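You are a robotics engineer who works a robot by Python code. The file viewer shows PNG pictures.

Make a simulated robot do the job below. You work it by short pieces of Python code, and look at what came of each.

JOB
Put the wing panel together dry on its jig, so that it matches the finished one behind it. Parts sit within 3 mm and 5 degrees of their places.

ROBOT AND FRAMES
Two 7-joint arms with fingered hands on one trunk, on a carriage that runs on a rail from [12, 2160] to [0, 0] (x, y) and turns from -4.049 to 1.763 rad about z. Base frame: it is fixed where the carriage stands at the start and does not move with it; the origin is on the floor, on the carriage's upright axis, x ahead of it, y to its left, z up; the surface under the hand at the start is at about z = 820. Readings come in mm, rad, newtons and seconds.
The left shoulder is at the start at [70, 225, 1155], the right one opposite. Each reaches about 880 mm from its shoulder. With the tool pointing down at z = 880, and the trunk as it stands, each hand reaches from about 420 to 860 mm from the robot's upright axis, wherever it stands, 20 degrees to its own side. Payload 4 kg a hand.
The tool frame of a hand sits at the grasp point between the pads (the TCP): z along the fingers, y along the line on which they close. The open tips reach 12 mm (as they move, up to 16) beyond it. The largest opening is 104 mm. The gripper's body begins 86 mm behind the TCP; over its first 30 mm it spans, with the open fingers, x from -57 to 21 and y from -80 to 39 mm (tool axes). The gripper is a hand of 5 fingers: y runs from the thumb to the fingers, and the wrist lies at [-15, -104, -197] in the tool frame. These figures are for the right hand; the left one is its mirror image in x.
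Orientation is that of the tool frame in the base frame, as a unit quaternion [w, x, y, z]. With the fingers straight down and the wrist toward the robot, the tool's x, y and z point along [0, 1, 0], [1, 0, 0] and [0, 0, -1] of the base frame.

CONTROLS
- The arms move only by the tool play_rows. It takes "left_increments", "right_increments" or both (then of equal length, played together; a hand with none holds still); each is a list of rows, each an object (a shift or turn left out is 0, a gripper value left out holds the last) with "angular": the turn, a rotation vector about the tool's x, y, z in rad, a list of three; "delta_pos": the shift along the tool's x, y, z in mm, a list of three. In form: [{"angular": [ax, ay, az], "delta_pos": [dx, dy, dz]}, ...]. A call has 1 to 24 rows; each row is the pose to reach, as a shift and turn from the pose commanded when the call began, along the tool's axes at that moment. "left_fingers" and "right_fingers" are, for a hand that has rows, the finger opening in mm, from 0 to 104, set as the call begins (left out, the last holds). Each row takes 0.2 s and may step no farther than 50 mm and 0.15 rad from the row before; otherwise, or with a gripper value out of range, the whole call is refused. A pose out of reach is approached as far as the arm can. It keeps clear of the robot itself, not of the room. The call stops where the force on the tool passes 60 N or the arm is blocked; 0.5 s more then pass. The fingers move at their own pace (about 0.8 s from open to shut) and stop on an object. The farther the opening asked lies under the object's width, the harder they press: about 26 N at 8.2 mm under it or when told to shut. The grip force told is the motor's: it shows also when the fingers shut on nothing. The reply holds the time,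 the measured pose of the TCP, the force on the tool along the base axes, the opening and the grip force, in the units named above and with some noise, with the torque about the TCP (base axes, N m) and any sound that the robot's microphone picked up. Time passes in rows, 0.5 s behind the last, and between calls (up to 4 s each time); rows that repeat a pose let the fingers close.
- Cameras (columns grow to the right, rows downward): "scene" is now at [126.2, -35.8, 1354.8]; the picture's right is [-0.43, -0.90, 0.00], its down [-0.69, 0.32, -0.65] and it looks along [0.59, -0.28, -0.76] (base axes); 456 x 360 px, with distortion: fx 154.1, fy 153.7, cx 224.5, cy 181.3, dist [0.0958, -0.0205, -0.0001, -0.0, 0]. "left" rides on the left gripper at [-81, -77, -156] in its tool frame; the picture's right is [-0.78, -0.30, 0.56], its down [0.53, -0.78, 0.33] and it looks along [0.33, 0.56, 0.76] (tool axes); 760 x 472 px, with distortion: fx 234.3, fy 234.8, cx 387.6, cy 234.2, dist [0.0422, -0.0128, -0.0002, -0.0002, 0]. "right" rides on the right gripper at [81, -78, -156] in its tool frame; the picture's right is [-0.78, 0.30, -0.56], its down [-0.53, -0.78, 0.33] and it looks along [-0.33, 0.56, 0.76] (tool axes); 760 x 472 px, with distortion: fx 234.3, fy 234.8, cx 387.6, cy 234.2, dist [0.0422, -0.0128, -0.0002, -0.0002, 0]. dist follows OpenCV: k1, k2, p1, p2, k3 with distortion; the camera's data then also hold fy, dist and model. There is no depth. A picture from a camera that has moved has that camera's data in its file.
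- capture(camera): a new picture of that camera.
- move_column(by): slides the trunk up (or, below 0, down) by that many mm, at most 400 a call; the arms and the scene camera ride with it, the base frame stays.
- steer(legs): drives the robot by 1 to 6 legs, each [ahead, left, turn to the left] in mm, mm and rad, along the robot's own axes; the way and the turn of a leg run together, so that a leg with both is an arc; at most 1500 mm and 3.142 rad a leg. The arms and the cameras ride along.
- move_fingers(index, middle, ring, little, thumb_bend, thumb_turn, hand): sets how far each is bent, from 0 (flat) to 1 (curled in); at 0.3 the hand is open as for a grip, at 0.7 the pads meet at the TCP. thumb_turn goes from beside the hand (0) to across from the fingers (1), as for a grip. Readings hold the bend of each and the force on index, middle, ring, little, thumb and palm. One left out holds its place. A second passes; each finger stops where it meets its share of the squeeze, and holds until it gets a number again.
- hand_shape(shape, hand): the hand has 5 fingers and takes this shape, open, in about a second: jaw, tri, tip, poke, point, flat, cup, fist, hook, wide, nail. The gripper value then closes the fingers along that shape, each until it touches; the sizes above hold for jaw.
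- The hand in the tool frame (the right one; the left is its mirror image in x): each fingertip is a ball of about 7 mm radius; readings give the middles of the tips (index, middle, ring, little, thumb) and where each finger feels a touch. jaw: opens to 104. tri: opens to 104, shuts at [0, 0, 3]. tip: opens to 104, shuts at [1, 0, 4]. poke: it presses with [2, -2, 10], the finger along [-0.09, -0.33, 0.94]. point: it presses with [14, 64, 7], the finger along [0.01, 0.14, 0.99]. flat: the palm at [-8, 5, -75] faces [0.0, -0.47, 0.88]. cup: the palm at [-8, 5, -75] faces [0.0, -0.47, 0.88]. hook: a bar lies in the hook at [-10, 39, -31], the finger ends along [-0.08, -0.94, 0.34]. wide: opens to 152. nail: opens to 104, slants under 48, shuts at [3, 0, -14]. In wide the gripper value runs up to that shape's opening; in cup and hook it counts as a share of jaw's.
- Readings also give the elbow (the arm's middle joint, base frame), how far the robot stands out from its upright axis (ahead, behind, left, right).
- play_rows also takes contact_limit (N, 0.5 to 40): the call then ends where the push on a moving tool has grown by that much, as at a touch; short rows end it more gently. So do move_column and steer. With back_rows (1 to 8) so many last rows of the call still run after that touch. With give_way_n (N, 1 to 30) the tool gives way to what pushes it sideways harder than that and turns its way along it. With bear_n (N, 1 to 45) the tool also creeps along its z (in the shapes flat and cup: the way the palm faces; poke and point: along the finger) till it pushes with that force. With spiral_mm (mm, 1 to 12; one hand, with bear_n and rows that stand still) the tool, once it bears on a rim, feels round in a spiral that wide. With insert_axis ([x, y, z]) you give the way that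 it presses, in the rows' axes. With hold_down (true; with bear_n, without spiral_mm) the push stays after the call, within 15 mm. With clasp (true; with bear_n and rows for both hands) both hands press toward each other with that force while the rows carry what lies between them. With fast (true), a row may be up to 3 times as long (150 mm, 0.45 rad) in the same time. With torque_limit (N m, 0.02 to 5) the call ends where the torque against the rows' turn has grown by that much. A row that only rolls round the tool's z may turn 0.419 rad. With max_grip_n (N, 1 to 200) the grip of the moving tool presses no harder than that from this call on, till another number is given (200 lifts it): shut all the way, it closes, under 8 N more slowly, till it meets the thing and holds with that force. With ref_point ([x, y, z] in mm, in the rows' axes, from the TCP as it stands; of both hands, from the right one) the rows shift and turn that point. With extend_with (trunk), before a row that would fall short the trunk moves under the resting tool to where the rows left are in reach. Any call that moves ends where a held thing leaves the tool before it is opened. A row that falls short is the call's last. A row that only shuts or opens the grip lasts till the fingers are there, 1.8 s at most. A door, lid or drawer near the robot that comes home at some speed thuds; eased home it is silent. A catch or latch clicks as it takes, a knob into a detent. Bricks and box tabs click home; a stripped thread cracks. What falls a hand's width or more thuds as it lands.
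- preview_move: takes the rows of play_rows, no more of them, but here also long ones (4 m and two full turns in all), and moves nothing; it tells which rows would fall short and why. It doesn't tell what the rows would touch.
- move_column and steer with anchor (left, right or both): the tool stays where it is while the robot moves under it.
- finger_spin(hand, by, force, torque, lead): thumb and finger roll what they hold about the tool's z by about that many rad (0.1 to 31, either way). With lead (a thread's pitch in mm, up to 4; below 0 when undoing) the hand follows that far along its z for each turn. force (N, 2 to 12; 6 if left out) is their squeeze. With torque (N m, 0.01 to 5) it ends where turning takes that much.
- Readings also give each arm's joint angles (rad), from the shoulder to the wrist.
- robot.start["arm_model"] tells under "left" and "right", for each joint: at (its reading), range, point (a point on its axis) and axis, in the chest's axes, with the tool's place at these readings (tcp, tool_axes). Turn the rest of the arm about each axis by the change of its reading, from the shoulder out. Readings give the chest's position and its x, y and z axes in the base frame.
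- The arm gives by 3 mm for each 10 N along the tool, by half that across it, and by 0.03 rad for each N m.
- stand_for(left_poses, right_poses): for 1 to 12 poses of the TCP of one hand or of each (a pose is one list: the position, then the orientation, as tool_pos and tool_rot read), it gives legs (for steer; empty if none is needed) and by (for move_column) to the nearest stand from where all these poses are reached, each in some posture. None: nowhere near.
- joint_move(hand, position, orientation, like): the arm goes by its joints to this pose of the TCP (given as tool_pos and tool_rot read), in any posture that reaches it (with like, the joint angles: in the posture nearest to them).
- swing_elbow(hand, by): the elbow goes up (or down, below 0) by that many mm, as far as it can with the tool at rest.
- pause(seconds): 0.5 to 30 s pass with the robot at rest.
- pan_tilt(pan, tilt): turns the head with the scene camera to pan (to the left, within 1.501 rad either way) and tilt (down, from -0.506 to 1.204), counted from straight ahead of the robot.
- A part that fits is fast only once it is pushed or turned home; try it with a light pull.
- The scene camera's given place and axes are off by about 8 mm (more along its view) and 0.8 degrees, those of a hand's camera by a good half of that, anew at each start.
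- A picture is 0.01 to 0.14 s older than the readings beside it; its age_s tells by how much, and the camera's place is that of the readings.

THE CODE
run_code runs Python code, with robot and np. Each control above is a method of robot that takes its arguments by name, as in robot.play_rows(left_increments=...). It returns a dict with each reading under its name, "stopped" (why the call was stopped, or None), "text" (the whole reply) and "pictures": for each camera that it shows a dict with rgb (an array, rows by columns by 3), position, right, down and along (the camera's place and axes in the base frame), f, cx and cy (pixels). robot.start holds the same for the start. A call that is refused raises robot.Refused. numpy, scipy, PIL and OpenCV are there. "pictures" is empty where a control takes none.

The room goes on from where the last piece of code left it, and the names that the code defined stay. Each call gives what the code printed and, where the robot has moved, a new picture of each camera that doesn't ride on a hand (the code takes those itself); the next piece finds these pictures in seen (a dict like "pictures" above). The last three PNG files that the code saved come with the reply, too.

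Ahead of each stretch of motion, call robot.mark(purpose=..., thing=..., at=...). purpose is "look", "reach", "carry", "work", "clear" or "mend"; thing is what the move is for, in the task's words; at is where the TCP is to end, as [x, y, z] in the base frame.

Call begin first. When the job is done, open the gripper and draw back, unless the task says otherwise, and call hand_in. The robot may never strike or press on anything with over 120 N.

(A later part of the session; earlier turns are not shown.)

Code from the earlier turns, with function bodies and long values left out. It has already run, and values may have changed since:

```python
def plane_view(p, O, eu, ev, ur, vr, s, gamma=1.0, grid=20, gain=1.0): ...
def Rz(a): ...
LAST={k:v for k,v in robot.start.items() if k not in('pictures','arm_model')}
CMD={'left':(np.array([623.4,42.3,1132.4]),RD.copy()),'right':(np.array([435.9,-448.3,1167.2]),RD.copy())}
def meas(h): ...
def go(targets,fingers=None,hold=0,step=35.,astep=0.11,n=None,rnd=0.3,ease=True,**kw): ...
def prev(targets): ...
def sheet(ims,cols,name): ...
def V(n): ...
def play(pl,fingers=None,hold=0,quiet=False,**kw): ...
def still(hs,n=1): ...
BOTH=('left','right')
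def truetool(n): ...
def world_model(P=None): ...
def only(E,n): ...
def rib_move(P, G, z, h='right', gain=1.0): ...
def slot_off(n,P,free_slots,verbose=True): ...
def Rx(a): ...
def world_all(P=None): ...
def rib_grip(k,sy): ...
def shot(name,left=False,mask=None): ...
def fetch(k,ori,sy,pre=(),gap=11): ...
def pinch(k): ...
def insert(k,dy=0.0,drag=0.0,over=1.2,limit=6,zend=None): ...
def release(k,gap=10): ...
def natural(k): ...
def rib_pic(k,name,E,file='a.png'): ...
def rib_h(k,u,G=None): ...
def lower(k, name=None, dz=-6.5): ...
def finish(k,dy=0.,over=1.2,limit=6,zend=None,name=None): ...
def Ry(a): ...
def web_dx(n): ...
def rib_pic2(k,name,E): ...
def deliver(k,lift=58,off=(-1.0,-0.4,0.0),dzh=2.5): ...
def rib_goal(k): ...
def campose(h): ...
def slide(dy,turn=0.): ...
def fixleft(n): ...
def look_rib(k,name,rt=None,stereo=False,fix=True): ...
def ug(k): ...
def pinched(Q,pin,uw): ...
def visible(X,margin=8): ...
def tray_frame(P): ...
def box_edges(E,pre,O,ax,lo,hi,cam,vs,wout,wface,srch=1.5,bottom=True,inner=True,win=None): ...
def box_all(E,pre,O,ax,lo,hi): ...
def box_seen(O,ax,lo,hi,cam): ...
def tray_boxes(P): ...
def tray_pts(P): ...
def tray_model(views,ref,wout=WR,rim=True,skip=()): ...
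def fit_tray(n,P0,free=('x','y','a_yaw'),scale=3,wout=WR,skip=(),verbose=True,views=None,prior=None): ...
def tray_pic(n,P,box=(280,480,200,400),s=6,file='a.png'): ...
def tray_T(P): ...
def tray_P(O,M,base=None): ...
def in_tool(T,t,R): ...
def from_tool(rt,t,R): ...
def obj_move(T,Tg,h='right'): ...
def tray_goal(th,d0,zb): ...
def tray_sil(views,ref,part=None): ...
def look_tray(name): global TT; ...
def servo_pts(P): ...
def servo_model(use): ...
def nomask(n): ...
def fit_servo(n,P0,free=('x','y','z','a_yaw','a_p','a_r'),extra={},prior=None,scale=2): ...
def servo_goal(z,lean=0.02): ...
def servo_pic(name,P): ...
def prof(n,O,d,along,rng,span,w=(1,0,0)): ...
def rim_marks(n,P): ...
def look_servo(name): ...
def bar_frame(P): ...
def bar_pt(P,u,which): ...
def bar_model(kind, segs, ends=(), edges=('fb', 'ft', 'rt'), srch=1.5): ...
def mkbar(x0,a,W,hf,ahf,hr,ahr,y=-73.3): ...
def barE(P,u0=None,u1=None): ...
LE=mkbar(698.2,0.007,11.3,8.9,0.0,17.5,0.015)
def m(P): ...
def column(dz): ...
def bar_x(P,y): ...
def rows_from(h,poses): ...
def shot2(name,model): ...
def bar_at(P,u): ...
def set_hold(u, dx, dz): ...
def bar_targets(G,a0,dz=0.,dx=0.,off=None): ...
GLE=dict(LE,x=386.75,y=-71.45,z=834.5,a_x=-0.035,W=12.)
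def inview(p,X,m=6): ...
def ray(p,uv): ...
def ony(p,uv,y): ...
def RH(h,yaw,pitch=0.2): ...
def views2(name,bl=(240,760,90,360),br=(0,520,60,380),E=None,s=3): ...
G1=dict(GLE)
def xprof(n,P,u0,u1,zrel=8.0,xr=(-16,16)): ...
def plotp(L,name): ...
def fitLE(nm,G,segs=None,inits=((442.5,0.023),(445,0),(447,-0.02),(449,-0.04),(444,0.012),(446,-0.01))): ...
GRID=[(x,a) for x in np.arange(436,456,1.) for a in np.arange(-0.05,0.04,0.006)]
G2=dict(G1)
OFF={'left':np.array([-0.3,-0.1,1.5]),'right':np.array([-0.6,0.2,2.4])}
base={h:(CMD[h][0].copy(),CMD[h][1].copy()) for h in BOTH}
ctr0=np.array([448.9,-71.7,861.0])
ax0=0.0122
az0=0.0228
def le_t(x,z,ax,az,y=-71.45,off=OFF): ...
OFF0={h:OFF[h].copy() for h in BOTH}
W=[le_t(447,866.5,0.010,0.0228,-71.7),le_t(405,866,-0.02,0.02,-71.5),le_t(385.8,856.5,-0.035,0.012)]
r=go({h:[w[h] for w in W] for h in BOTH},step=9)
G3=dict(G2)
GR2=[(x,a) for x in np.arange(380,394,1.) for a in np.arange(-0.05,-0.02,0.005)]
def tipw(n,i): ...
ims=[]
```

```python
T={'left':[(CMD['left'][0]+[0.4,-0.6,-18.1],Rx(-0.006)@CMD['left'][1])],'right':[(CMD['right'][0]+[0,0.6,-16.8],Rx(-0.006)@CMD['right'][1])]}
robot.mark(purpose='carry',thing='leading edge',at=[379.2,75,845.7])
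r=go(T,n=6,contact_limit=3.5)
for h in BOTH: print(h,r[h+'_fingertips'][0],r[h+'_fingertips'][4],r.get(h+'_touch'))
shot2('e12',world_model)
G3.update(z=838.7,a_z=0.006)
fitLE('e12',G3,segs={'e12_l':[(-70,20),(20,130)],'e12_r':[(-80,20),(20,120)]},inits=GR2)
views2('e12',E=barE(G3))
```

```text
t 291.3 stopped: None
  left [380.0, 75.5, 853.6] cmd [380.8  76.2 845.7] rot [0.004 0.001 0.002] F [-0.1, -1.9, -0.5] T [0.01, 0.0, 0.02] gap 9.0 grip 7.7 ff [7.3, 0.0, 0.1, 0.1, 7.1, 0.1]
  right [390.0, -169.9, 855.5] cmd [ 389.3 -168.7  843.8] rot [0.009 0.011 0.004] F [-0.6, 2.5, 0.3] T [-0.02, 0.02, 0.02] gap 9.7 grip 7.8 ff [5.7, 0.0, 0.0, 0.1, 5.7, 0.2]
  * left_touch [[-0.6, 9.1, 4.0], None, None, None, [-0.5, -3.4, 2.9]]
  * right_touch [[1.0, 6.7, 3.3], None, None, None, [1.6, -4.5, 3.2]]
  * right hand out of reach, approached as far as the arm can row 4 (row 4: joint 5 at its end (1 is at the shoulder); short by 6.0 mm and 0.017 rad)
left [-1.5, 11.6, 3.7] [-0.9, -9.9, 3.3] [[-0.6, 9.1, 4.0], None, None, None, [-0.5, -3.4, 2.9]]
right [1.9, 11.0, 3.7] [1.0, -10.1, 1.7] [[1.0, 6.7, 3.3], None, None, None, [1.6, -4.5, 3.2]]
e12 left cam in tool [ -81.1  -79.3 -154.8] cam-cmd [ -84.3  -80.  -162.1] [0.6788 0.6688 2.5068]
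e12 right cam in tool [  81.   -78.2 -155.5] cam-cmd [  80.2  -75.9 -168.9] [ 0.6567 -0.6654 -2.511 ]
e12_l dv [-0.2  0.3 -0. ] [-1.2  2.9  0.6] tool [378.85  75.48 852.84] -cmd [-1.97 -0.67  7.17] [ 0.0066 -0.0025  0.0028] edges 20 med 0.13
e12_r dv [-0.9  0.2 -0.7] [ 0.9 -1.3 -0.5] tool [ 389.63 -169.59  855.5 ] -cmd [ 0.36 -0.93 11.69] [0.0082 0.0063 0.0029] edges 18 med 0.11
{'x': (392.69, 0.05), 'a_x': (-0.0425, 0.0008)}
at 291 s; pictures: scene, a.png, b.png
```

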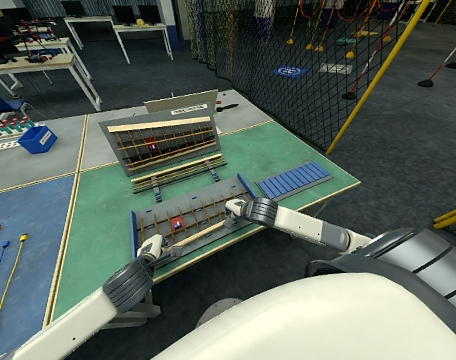

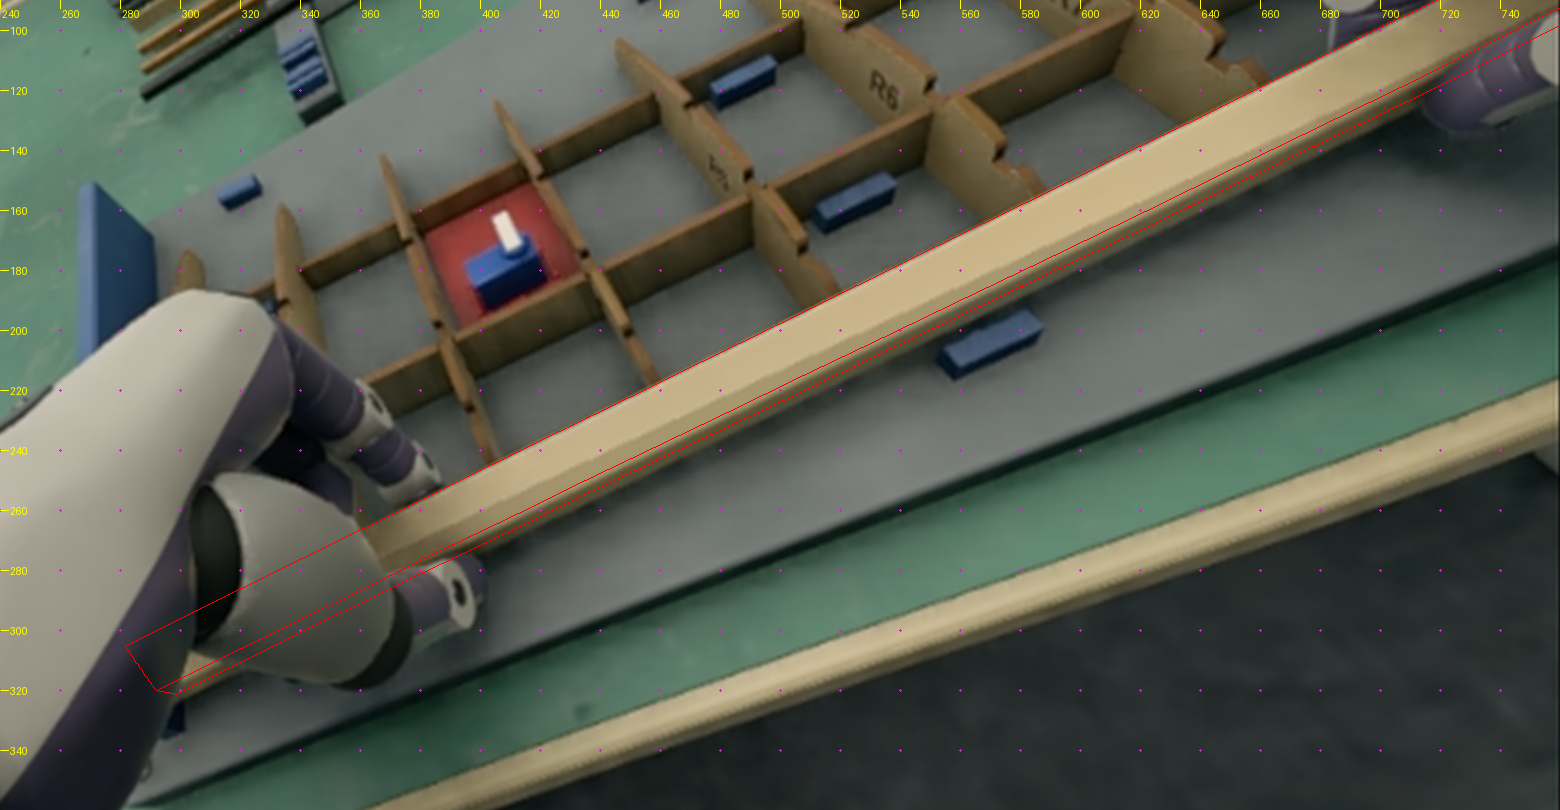

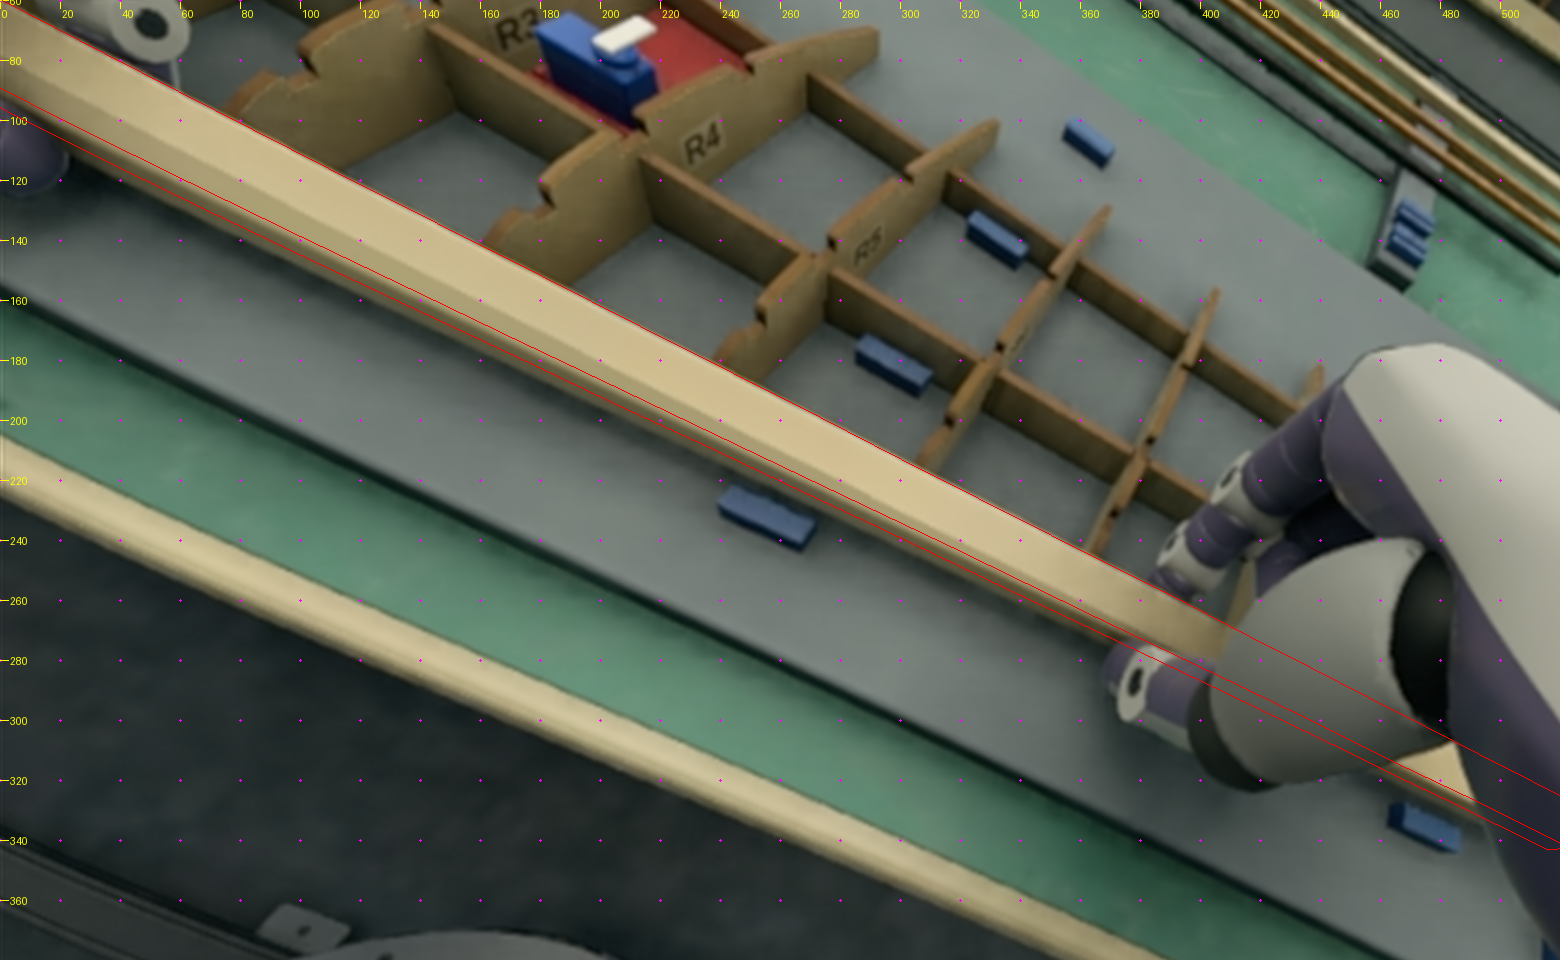

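```python
print(r['text'])
am=robot.start['arm_model']
print({k:(v if k!='joints' else None) for k,v in am['right'].items()} if isinstance(am['right'],dict) else am['right'])
```

```text
clock: 291.3
left_tool_pos: [380.0, 75.5, 853.6]
left_tool_rot: [0.076, 0.692, 0.714, -0.074]
left_ft_force: [-0.1, -1.9, -0.5]
left_torque: [0.01, 0.0, 0.02]
left_finger_gap: 9.0
left_grip_force: 7.7
left_shape: tip
left_bend: [0.65, 1.0, 1.0, 1.0, 0.67, 1.0]
left_finger forces: [7.3, 0.0, 0.1, 0.1, 7.1, 0.1]
left_fingertips: [[-1.5, 11.6, 3.7], [8.1, -2.3, -58.1], [25.0, -3.6, -66.2], [36.0, -5.5, -70.6], [-0.9, -9.9, 3.3]]
left_touch: [[-0.6, 9.1, 4.0], -, -, -, [-0.5, -3.4, 2.9]]
left_joint angles: [0.483, 0.735, -1.239, 2.321, 0.086, -1.426, 1.477]
left_elbow: [200.5, 437.3, 1010.7]
right_tool_pos: [390.0, -169.9, 855.5]
right_tool_rot: [-0.073, 0.692, 0.715, 0.063]
right_ft_force: [-0.6, 2.5, 0.3]
right_torque: [-0.02, 0.02, 0.02]
right_finger_gap: 9.7
right_grip_force: 7.8
right_shape: tip
right_bend: [0.67, 1.0, 1.0, 1.0, 0.67, 1.0]
right_finger forces: [5.7, 0.0, 0.0, 0.1, 5.7, 0.2]
right_fingertips: [[1.9, 11.0, 3.7], [-9.1, -2.2, -59.5], [-24.8, -3.9, -66.7], [-37.1, -5.7, -70.4], [1.0, -10.1, 1.7]]
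right_touch: [[1.0, 6.7, 3.3], -, -, -, [1.6, -4.5, 3.2]]
right_joint angles: [-0.061, 0.775, -0.497, 2.353, -2.855, 1.239, -2.232]
right_elbow: [73.1, -457.9, 988.1]
right hand out of reach, approached as far as the arm can: row 4 (row 4: joint 5 at its end (1 is at the shoulder); short by 6.0 mm and 0.017 rad)
left joints allow a turn about the tool's z of: [1.222, -0.698]
right joints allow a turn about the tool's z of: [0.0, -0.698]
trunk travel left (down, up): [-736.0, 204.0]
robot x, y, heading: [1.9, -0.3, 0.004]
stands out: [433.0, 228.0, 2382.0, 532.0]
chest position: [0.7, 0.3, 1241.3]
chest axes: [[1.0, 0.001, -0.0001], [-0.001, 1.0, 0.0], [0.0001, 0.0, 1.0]]
head pan, tilt: [-0.442, 0.864]
{'at': [0.23056, 1.64916, 0.392, 1.92423, 1.62961, -1.52315, 0.38275], 'range': [[-1.15192, 2.96706], [-0.40143, 2.56563], [-2.56563, 2.56563], [0.03491, 2.51327], [-2.86234, 2.86234], [-2.00713, 2.00713], [-3.00197, 3.00197]], 'point': [[70.0, -155.0, 0.0], [70.0, -225.0, 0.0], [68.1, -326.7, 7.8], [80.1, -563.4, 37.5], [164.1, -543.7, 96.2], [331.4, -462.5, 209.3], [364.5, -462.5, 165.4]], 'axis': [[0.0, -1.0, 0.0], [-0.9735, 0.0, -0.2286], [-0.0179, -0.9969, 0.0762], [-0.5825, 0.0723, 0.8096], [0.7686, 0.3731, 0.5197], [0.2983, -0.9276, 0.2248], [0.6018, 0.0, -0.7986]], 'slides': [False, False, False, False, False, False, False], 'tcp': [435.8, -447.5, 12.0], 'tool_axes': [[0.0, 1.0, -0.0001], [1.0, 0.0, 0.0], [0.0, -0.0001, -1.0]]}
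at 291 s; pictures: none, as the robot has not moved
```

```python
G3.update(z=847.45,a_z=-0.0045,x=387,a_x=-0.039)
for n,ur in [('e12_l',(-60,-20)),('e12_l',(20,60)),('e12_l',(90,125)),('e12_r',(-80,-40)),('e12_r',(20,60)),('e12_r',(90,125))]:
    xs,v,ang=xprof(n,G3,*ur,zrel=0.0)
    s=v[:,0]-v[:,2]; g=np.gradient(np.convolve(s,np.ones(5)/5,'same'))
    m=(xs>-9)&(xs<-4.2); i=np.argmax(g*m)
    print(n,ur,'fb',round(xs[i],2),'ang',round(ang,1))
plotp([(n+str(ur),xprof(n,G3,*ur,zrel=0.0,xr=(-12,20))) for n,ur in [('e12_l',(90,125)),('e12_r',(90,125)),('e12_l',(-60,-20)),('e12_r',(-80,-40))]],'a.png')
Rm=meas('right')[1]
for rv in ([0,0,0],[0.05,0,0],[-0.05,0,0],[0,0.04,0],[0,-0.04,0],[0,0,0.04],[0,0,-0.04]):
    rows=[{'delta_pos':list(Rm.T@np.array([0,0,-10.])*f),'angular':list(Rm.T@np.array(rv,float)*f)} for f in (0.33,0.66,1)]
    print(rv,robot.preview_move(right_increments=rows)['text'][:300].replace('\n',' | '))
```

```text
e12_l (-60, -20) fb -6.3 ang 26.5
e12_l (20, 60) fb -5.7 ang 25.7
e12_l (90, 125) fb -6.6 ang 24.9
e12_r (-80, -40) fb -6.5 ang 24.8
e12_r (20, 60) fb -6.1 ang 23.7
e12_r (90, 125) fb -6.3 ang 22.9
[0, 0, 0] every row is in reach | right fingertips at the last pose, as now bent (base frame): [[400.0, -168.0, 842.0], [388.0, -191.0, 902.0], [387.0, -208.0, 906.0], [385.0, -221.0, 907.0], [379.0, -170.0, 844.0]]
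[0.05, 0, 0] every row is in reach | right fingertips at the last pose, as now bent (base frame): [[400.0, -168.0, 842.0], [388.0, -194.0, 901.0], [387.0, -211.0, 904.0], [385.0, -224.0, 905.0], [379.0, -169.0, 844.0]]
[-0.05, 0, 0] right hand would fall short: row 2, 3 (row 2: joint 5 at its end (1 is at the shoulder); short by 4.0 mm and 0.017 rad; another posture of the arm reaches the last pose; with extend_with the robot looks for a place from which the rows are in reach) | right fingertips at the last pose, as now bent (bas
[0, 0.04, 0] every row is in reach | right fingertips at the last pose, as now bent (base frame): [[400.0, -168.0, 842.0], [390.0, -191.0, 902.0], [389.0, -208.0, 906.0], [388.0, -221.0, 908.0], [379.0, -170.0, 844.0]]
[0, -0.04, 0] right hand would fall short: row 2, 3 (row 2: joint 5 at its end (1 is at the shoulder); short by 5.0 mm and 0.017 rad; another posture of the arm reaches the last pose; with extend_with the robot looks for a place from which the rows are in reach) | right fingertips at the last pose, as now bent (bas
[0, 0, 0.04] every row is in reach | right fingertips at the last pose, as now bent (base frame): [[400.0, -168.0, 842.0], [389.0, -191.0, 902.0], [388.0, -208.0, 906.0], [387.0, -221.0, 907.0], [379.0, -170.0, 844.0]]
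[0, 0, -0.04] right hand would fall short: row 2, 3 (row 2: joint 5 at its end (1 is at the shoulder); short by 4.0 mm and 0.017 rad; another posture of the arm reaches the last pose; with extend_with the robot looks for a place from which the rows are in reach) | right fingertips at the last pose, as now bent (bas
at 291 s; pictures: scene, a.png
```

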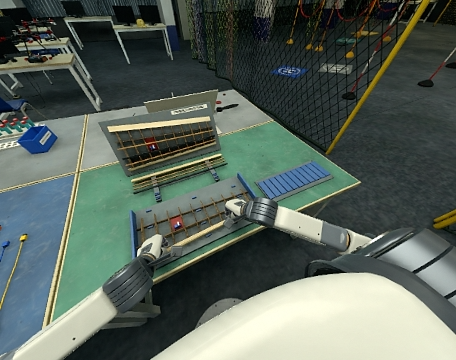

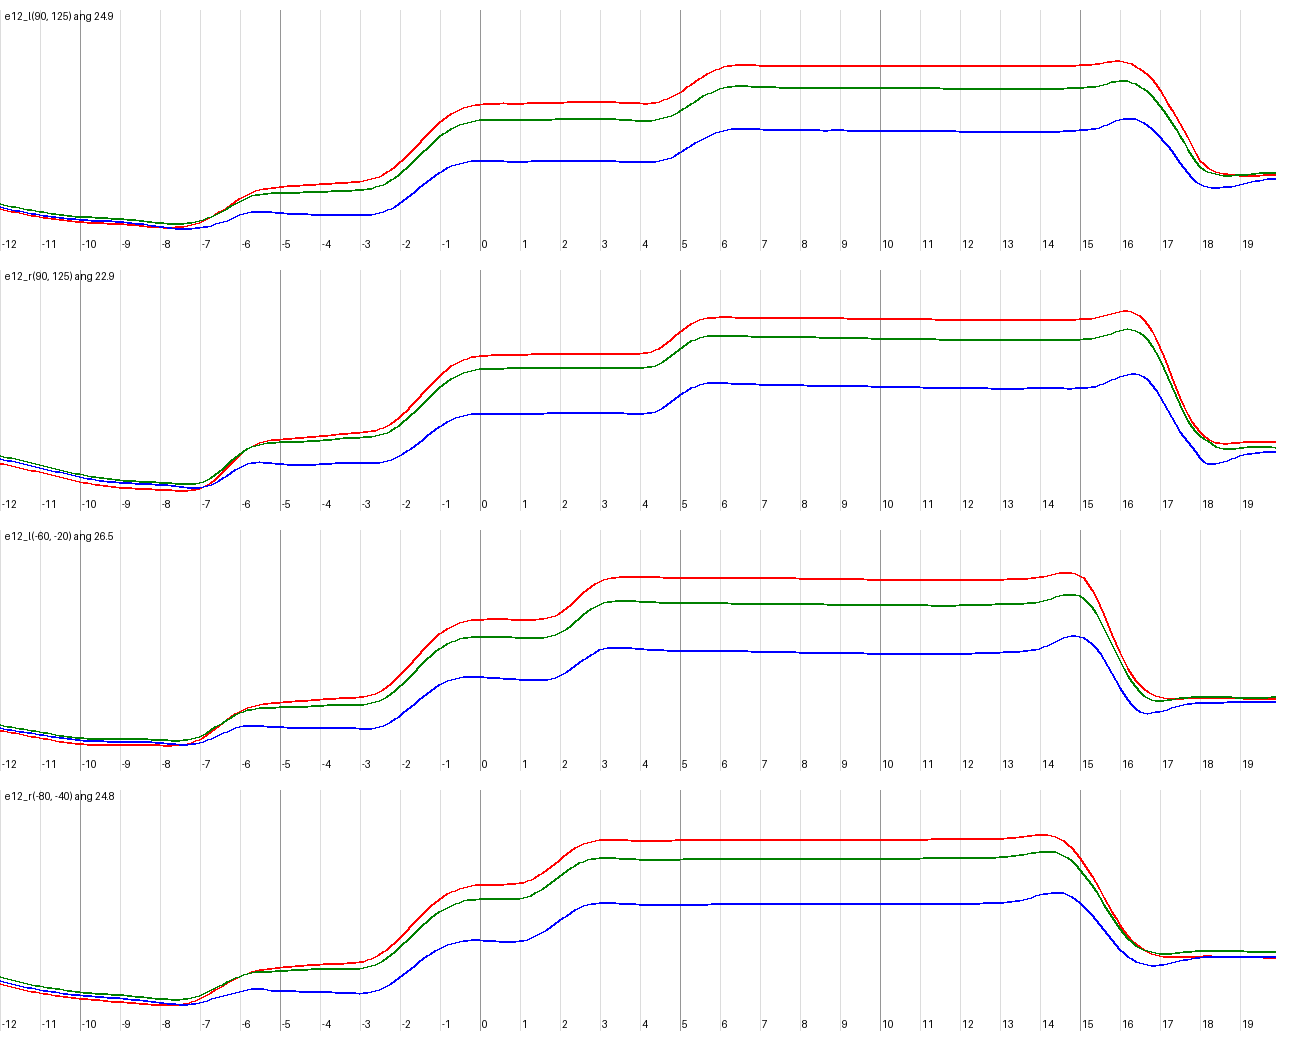

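```python
for h in BOTH:
    t=truetool('e12_'+h[0]); CMD[h]=(np.array(t[0],float),np.array(t[1],float))
T={'left':[(CMD['left'][0]+[0.7,-0.3,-7.8],CMD['left'][1])],'right':[(CMD['right'][0]+[-0.6,0.5,-11.0],Rx(0.06)@CMD['right'][1])]}
print(prev(T))
robot.mark(purpose='carry',thing='leading edge',at=[379.5,75.2,845.5])
r=go(T,n=4,contact_limit=3.5)
for h in BOTH: print(h,r[h+'_fingertips'][0],r[h+'_fingertips'][4],r.get(h+'_touch'))
print(r['right_joint angles'])
shot2('e13',world_model)
tl,tr=truetool('e13_l')[0],truetool('e13_r')[0]
zl,zr=tl[2]-6,tr[2]-7.6
G3.update(a_z=(zl-zr)/245,z=zr+(zl-zr)*98/245,x=387.1,a_x=-0.035)
plotp([(n+str(ur),xprof(n,G3,*ur,zrel=0.0,xr=(-12,20))) for n,ur in [('e13_l',(90,125)),('e13_r',(90,125)),('e13_l',(-60,-20)),('e13_r',(-80,-40))]],'c.png')
views2('e13',E=barE(G3))
```

```text
every row is in reach
left fingertips at the last pose, as now bent (base frame): [[393.0, 74.0, 840.0], [377.0, 96.0, 898.0], [375.0, 114.0, 902.0], [374.0, 127.0, 905.0], [371.0, 74.0, 841.0]]
right fingertips at the last pose, as now bent (base frame): [[399.0, -168.0, 841.0], [388.0, -194.0, 900.0], [386.0, -211.0, 902.0], [385.0, -224.0, 903.0], [378.0, -169.0, 843.0]]
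{'stopped': None, 'text': 'every row is in reach\nleft fingertips at the last pose, as now bent (base frame): [[393.0, 74.0, 840.0], [377.0, 96.0, 898.0], [375.0, 114.0, 902.0], [374.0, 127.0, 905.0], [371.0, 74.0, 841.0]]\nright fingertips at the last pose, as now bent (base frame): [[399.0, -168.0, 841.0], [388.0, -194.0, 900.0], [386.0, -211.0, 902.0], [385.0, -224.0, 903.0], [378.0, -169.0, 843.0]]', 'every row is in reach': '', 'left fingertips at the last pose, as now bent (base frame)': [[393.0, 74.0, 840.0], [377.0, 96.0, 898.0], [375.0, 114.0, 902.0], [374.0, 127.0, 905.0], [371.0, 74.0, 841.0]], 'right fingertips at the last pose, as now bent (base frame)': [[399.0, -168.0, 841.0], [388.0, -194.0, 900.0], [386.0, -211.0, 902.0], [385.0, -224.0, 903.0], [378.0, -169.0, 843.0]], 'pictures': {}}
t 292.9 stopped: stopped in row 4 (right hand): the force on the tool changed by as much as was asked; the commanded pose now lies on the row's line, as far along as the tool got
  left [378.8, 75.9, 848.0] cmd [379.3  75.3 848.1] rot [ 0.     0.003 -0.001] F [0.3, -0.4, 1.4] T [-0.01, 0.0, 0.03] gap 9.1 grip 8.0 ff [7.5, 0.0, 0.1, 0.0, 8.1, 0.0]
  right [387.2, -171.4, 847.5] cmd [ 389.2 -169.2  847.5] rot [0.004 0.    0.001] F [1.4, 1.5, -0.5] T [-0.01, -0.02, -0.01] gap 9.7 grip 8.2 ff [7.0, 0.0, 0.1, 0.0, 5.7, 0.0]
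  * left_touch [[-1.2, 8.1, 3.6], None, None, None, [-0.4, -4.5, 2.6]]
  * right_touch [[0.5, 8.3, 2.5], None, None, None, [2.5, -3.8, 2.7]]
left [-1.5, 11.6, 3.7] [0.4, -9.9, 2.9] [[-1.2, 8.1, 3.6], None, None, None, [-0.4, -4.5, 2.6]]
right [1.9, 11.0, 3.7] [1.6, -9.9, 1.5] [[0.5, 8.3, 2.5], None, None, None, [2.5, -3.8, 2.7]]
[-0.103, 0.798, -0.476, 2.327, -2.831, 1.143, -2.222]
e13 left cam in tool [ -81.1  -78.1 -153.9] cam-cmd [ -80.6  -78.1 -154.2] [0.6712 0.6692 2.5072]
e13 right cam in tool [  82.1  -76.  -155.2] cam-cmd [  79.4  -78.1 -156. ] [ 0.6685 -0.6728 -2.5084]
e13_l dv [-0.1 -0.6  0.4] [0.2 2.6 1.4] tool [379.79  75.26 846.4 ] -cmd [ 0.51 -0.04 -1.67] [ 0.0013 -0.0006  0.0011] edges 20 med 0.09
e13_r dv [-0.1 -0.  -0.4] [ 1.1  1.8 -0.2] tool [ 388.77 -170.23  847.19] -cmd [-0.43 -1.01 -0.3 ] [0.0041 0.0005 0.0008] edges 21 med 0.23
at 293 s; pictures: scene, c.png, a.png, b.png
```

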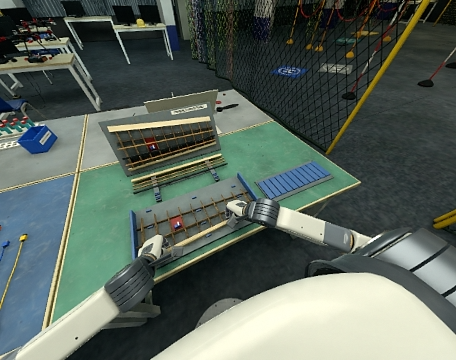

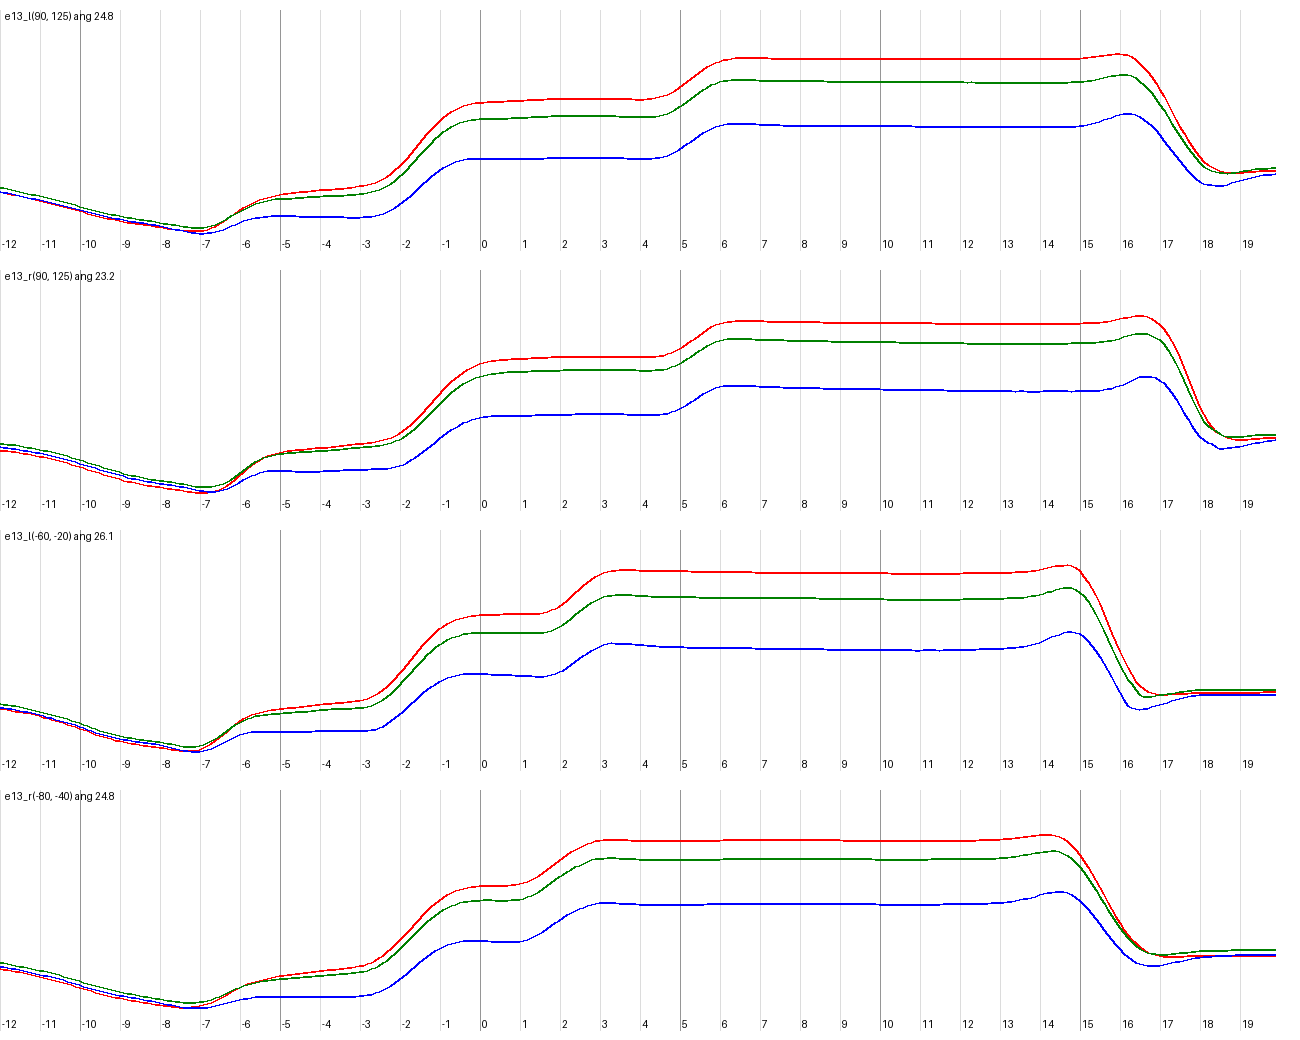

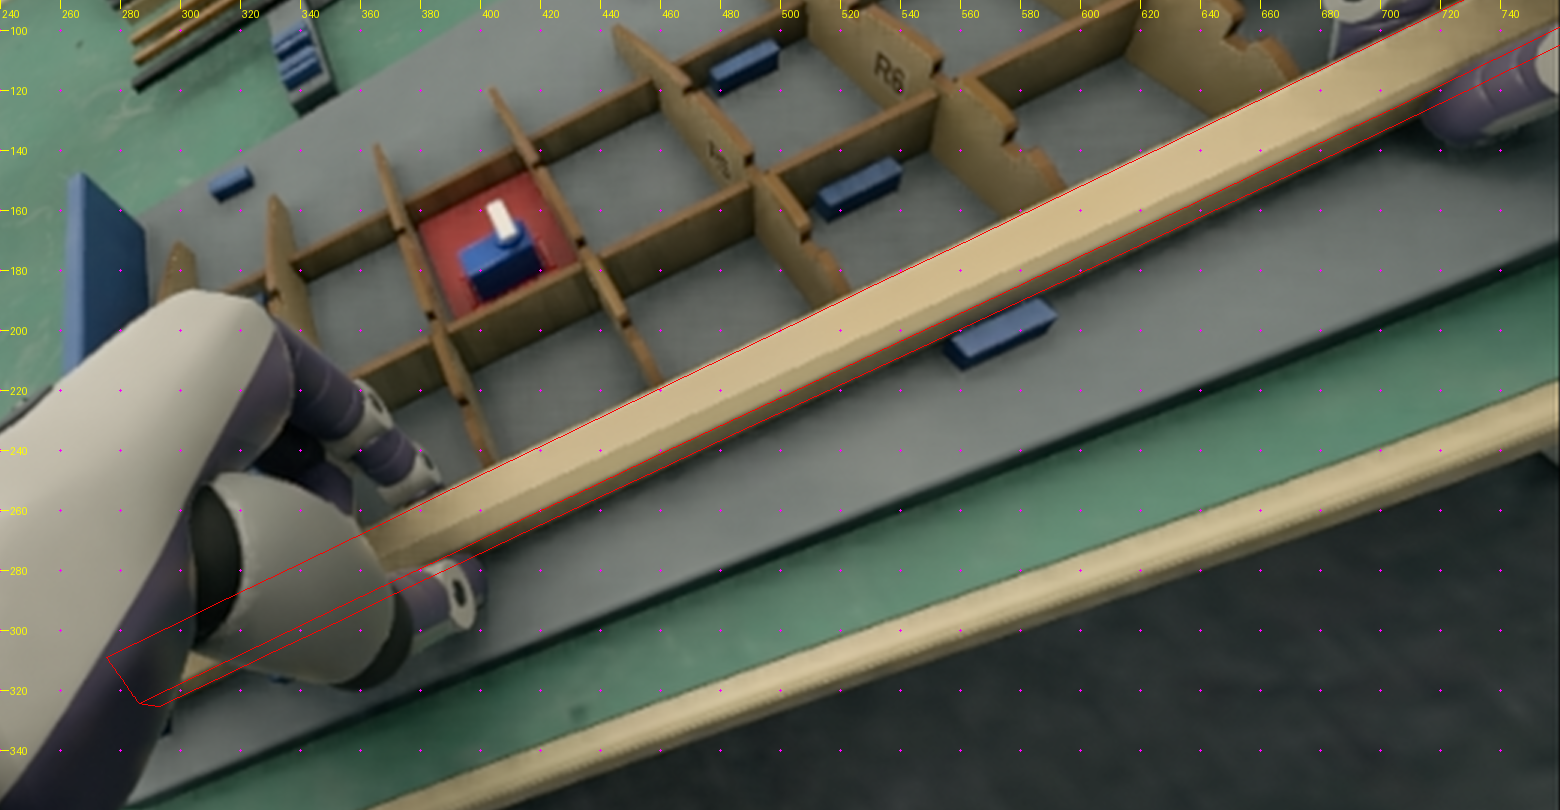

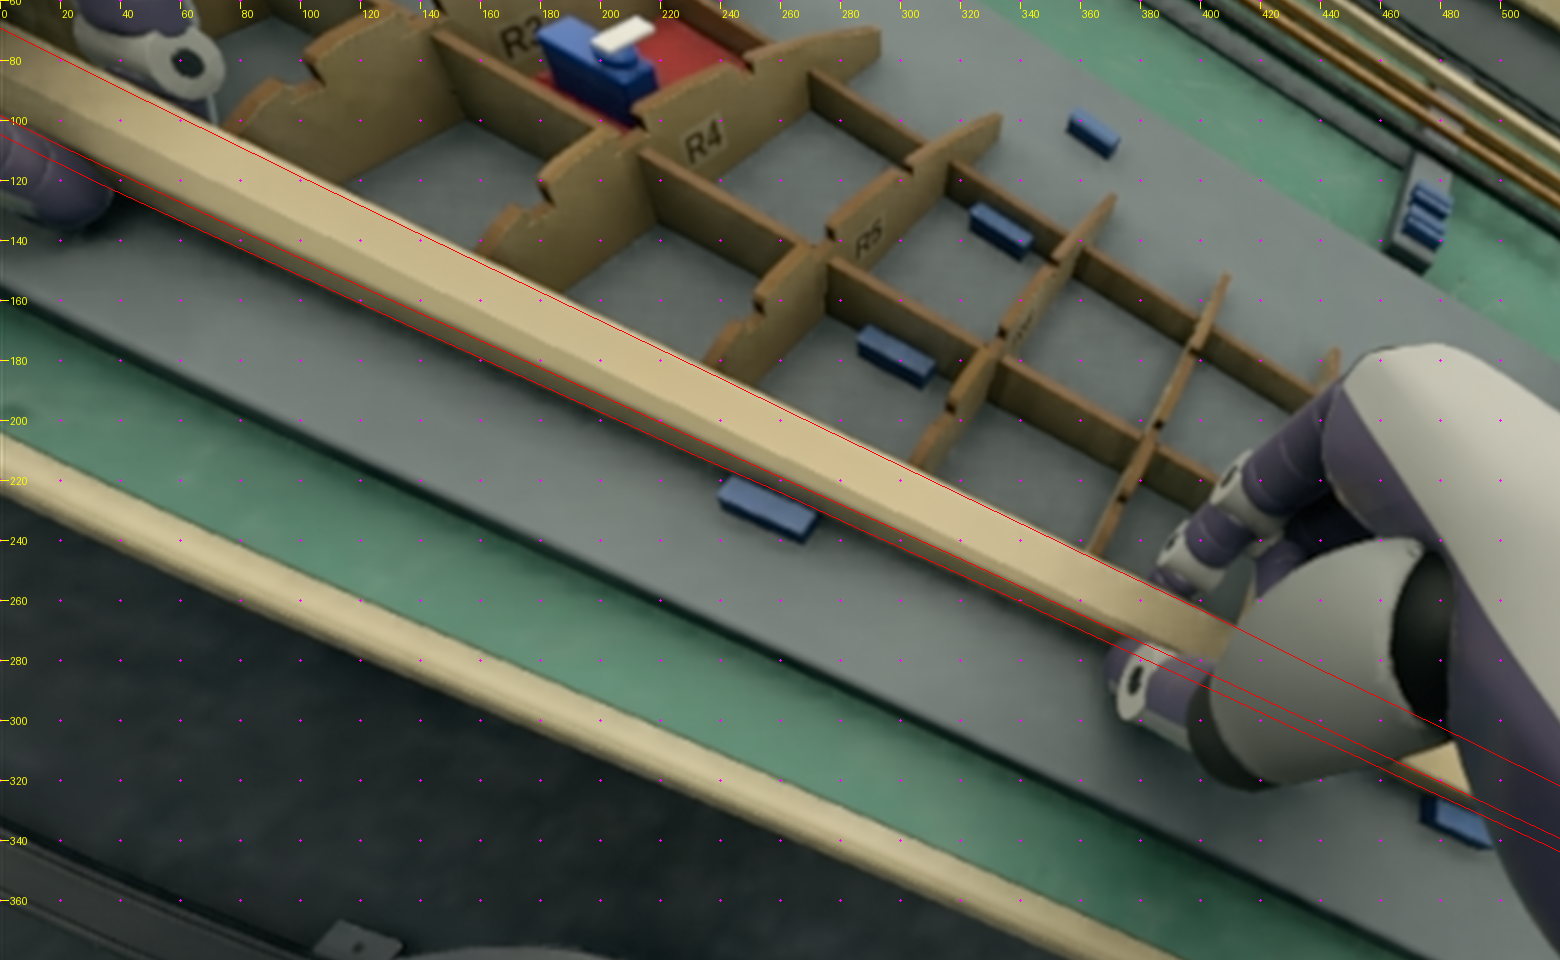

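```python
robot.mark(purpose='clear',thing='leading edge',at=[379.8,75.3,848])
r=play(still(BOTH,1),fingers={'left':16,'right':16})
shot2('e14',world_model)
G4=dict(GLE); G4.update(hf=8.5)
fitLE('e14',G4,segs={'e14_l':[(-70,20),(20,130)],'e14_r':[(-80,20),(20,120)]},inits=GR2)
plotp([(n+str(ur),xprof(n,GLE,*ur,zrel=0.0,xr=(-12,20))) for n,ur in [('e14_l',(90,125)),('e14_r',(90,125)),('e14_l',(-60,-20)),('e14_r',(-80,-40))]],'c.png')
views2('e14',E=barE(GLE))
```

```text
t 294.1 stopped: None
  left [378.7, 76.3, 846.2] cmd [379.3  75.3 848.1] rot [-0.009 -0.001 -0.002] F [1.1, -0.5, 2.9] T [0.0, 0.0, -0.02] gap 15.9 grip 0.1 ff [1.3, 0.0, 0.0, 0.0, 0.5, 0.0]
  right [387.2, -171.5, 847.4] cmd [ 389.2 -169.2  847.5] rot [0.004 0.    0.001] F [-0.4, -0.2, -0.3] T [-0.02, 0.01, 0.0] gap 14.6 grip 0.1 ff [0.2, 0.0, 0.0, 0.0, 0.1, 0.0]
  * left_mean force [0.18, -0.38, 1.72]
  * left_touch [[4.8, 16.9, 11.4], None, None, None, [4.7, -15.5, 11.7]]
  * right_mean force [0.64, 0.46, 0.11]
e14 left cam in tool [ -82.2  -77.8 -155.4] cam-cmd [ -79.2  -78.6 -154.5] [0.6626 0.6757 2.5099]
e14 right cam in tool [  82.3  -77.4 -155.6] cam-cmd [  79.5  -79.5 -156.3] [ 0.6672 -0.6725 -2.5079]
e14_l dv [ 0.2  0.  -0.2] [-0.   3.9  0.8] tool [378.95  75.49 846.49] -cmd [-0.33  0.2  -1.58] [-0.0049 -0.0044  0.0011] edges 20 med 0.1
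e14_r dv [ 0.6  0.3 -0. ] [ 1.3  1.7 -0.2] tool [ 387.51 -170.82  847.25] -cmd [-1.68 -1.59 -0.24] [0.0045 0.0009 0.0018] edges 20 med 0.24
{'x': (387.48, 0.05), 'a_x': (-0.0402, 0.0008)}
at 294 s; pictures: scene, c.png, a.png, b.png
```

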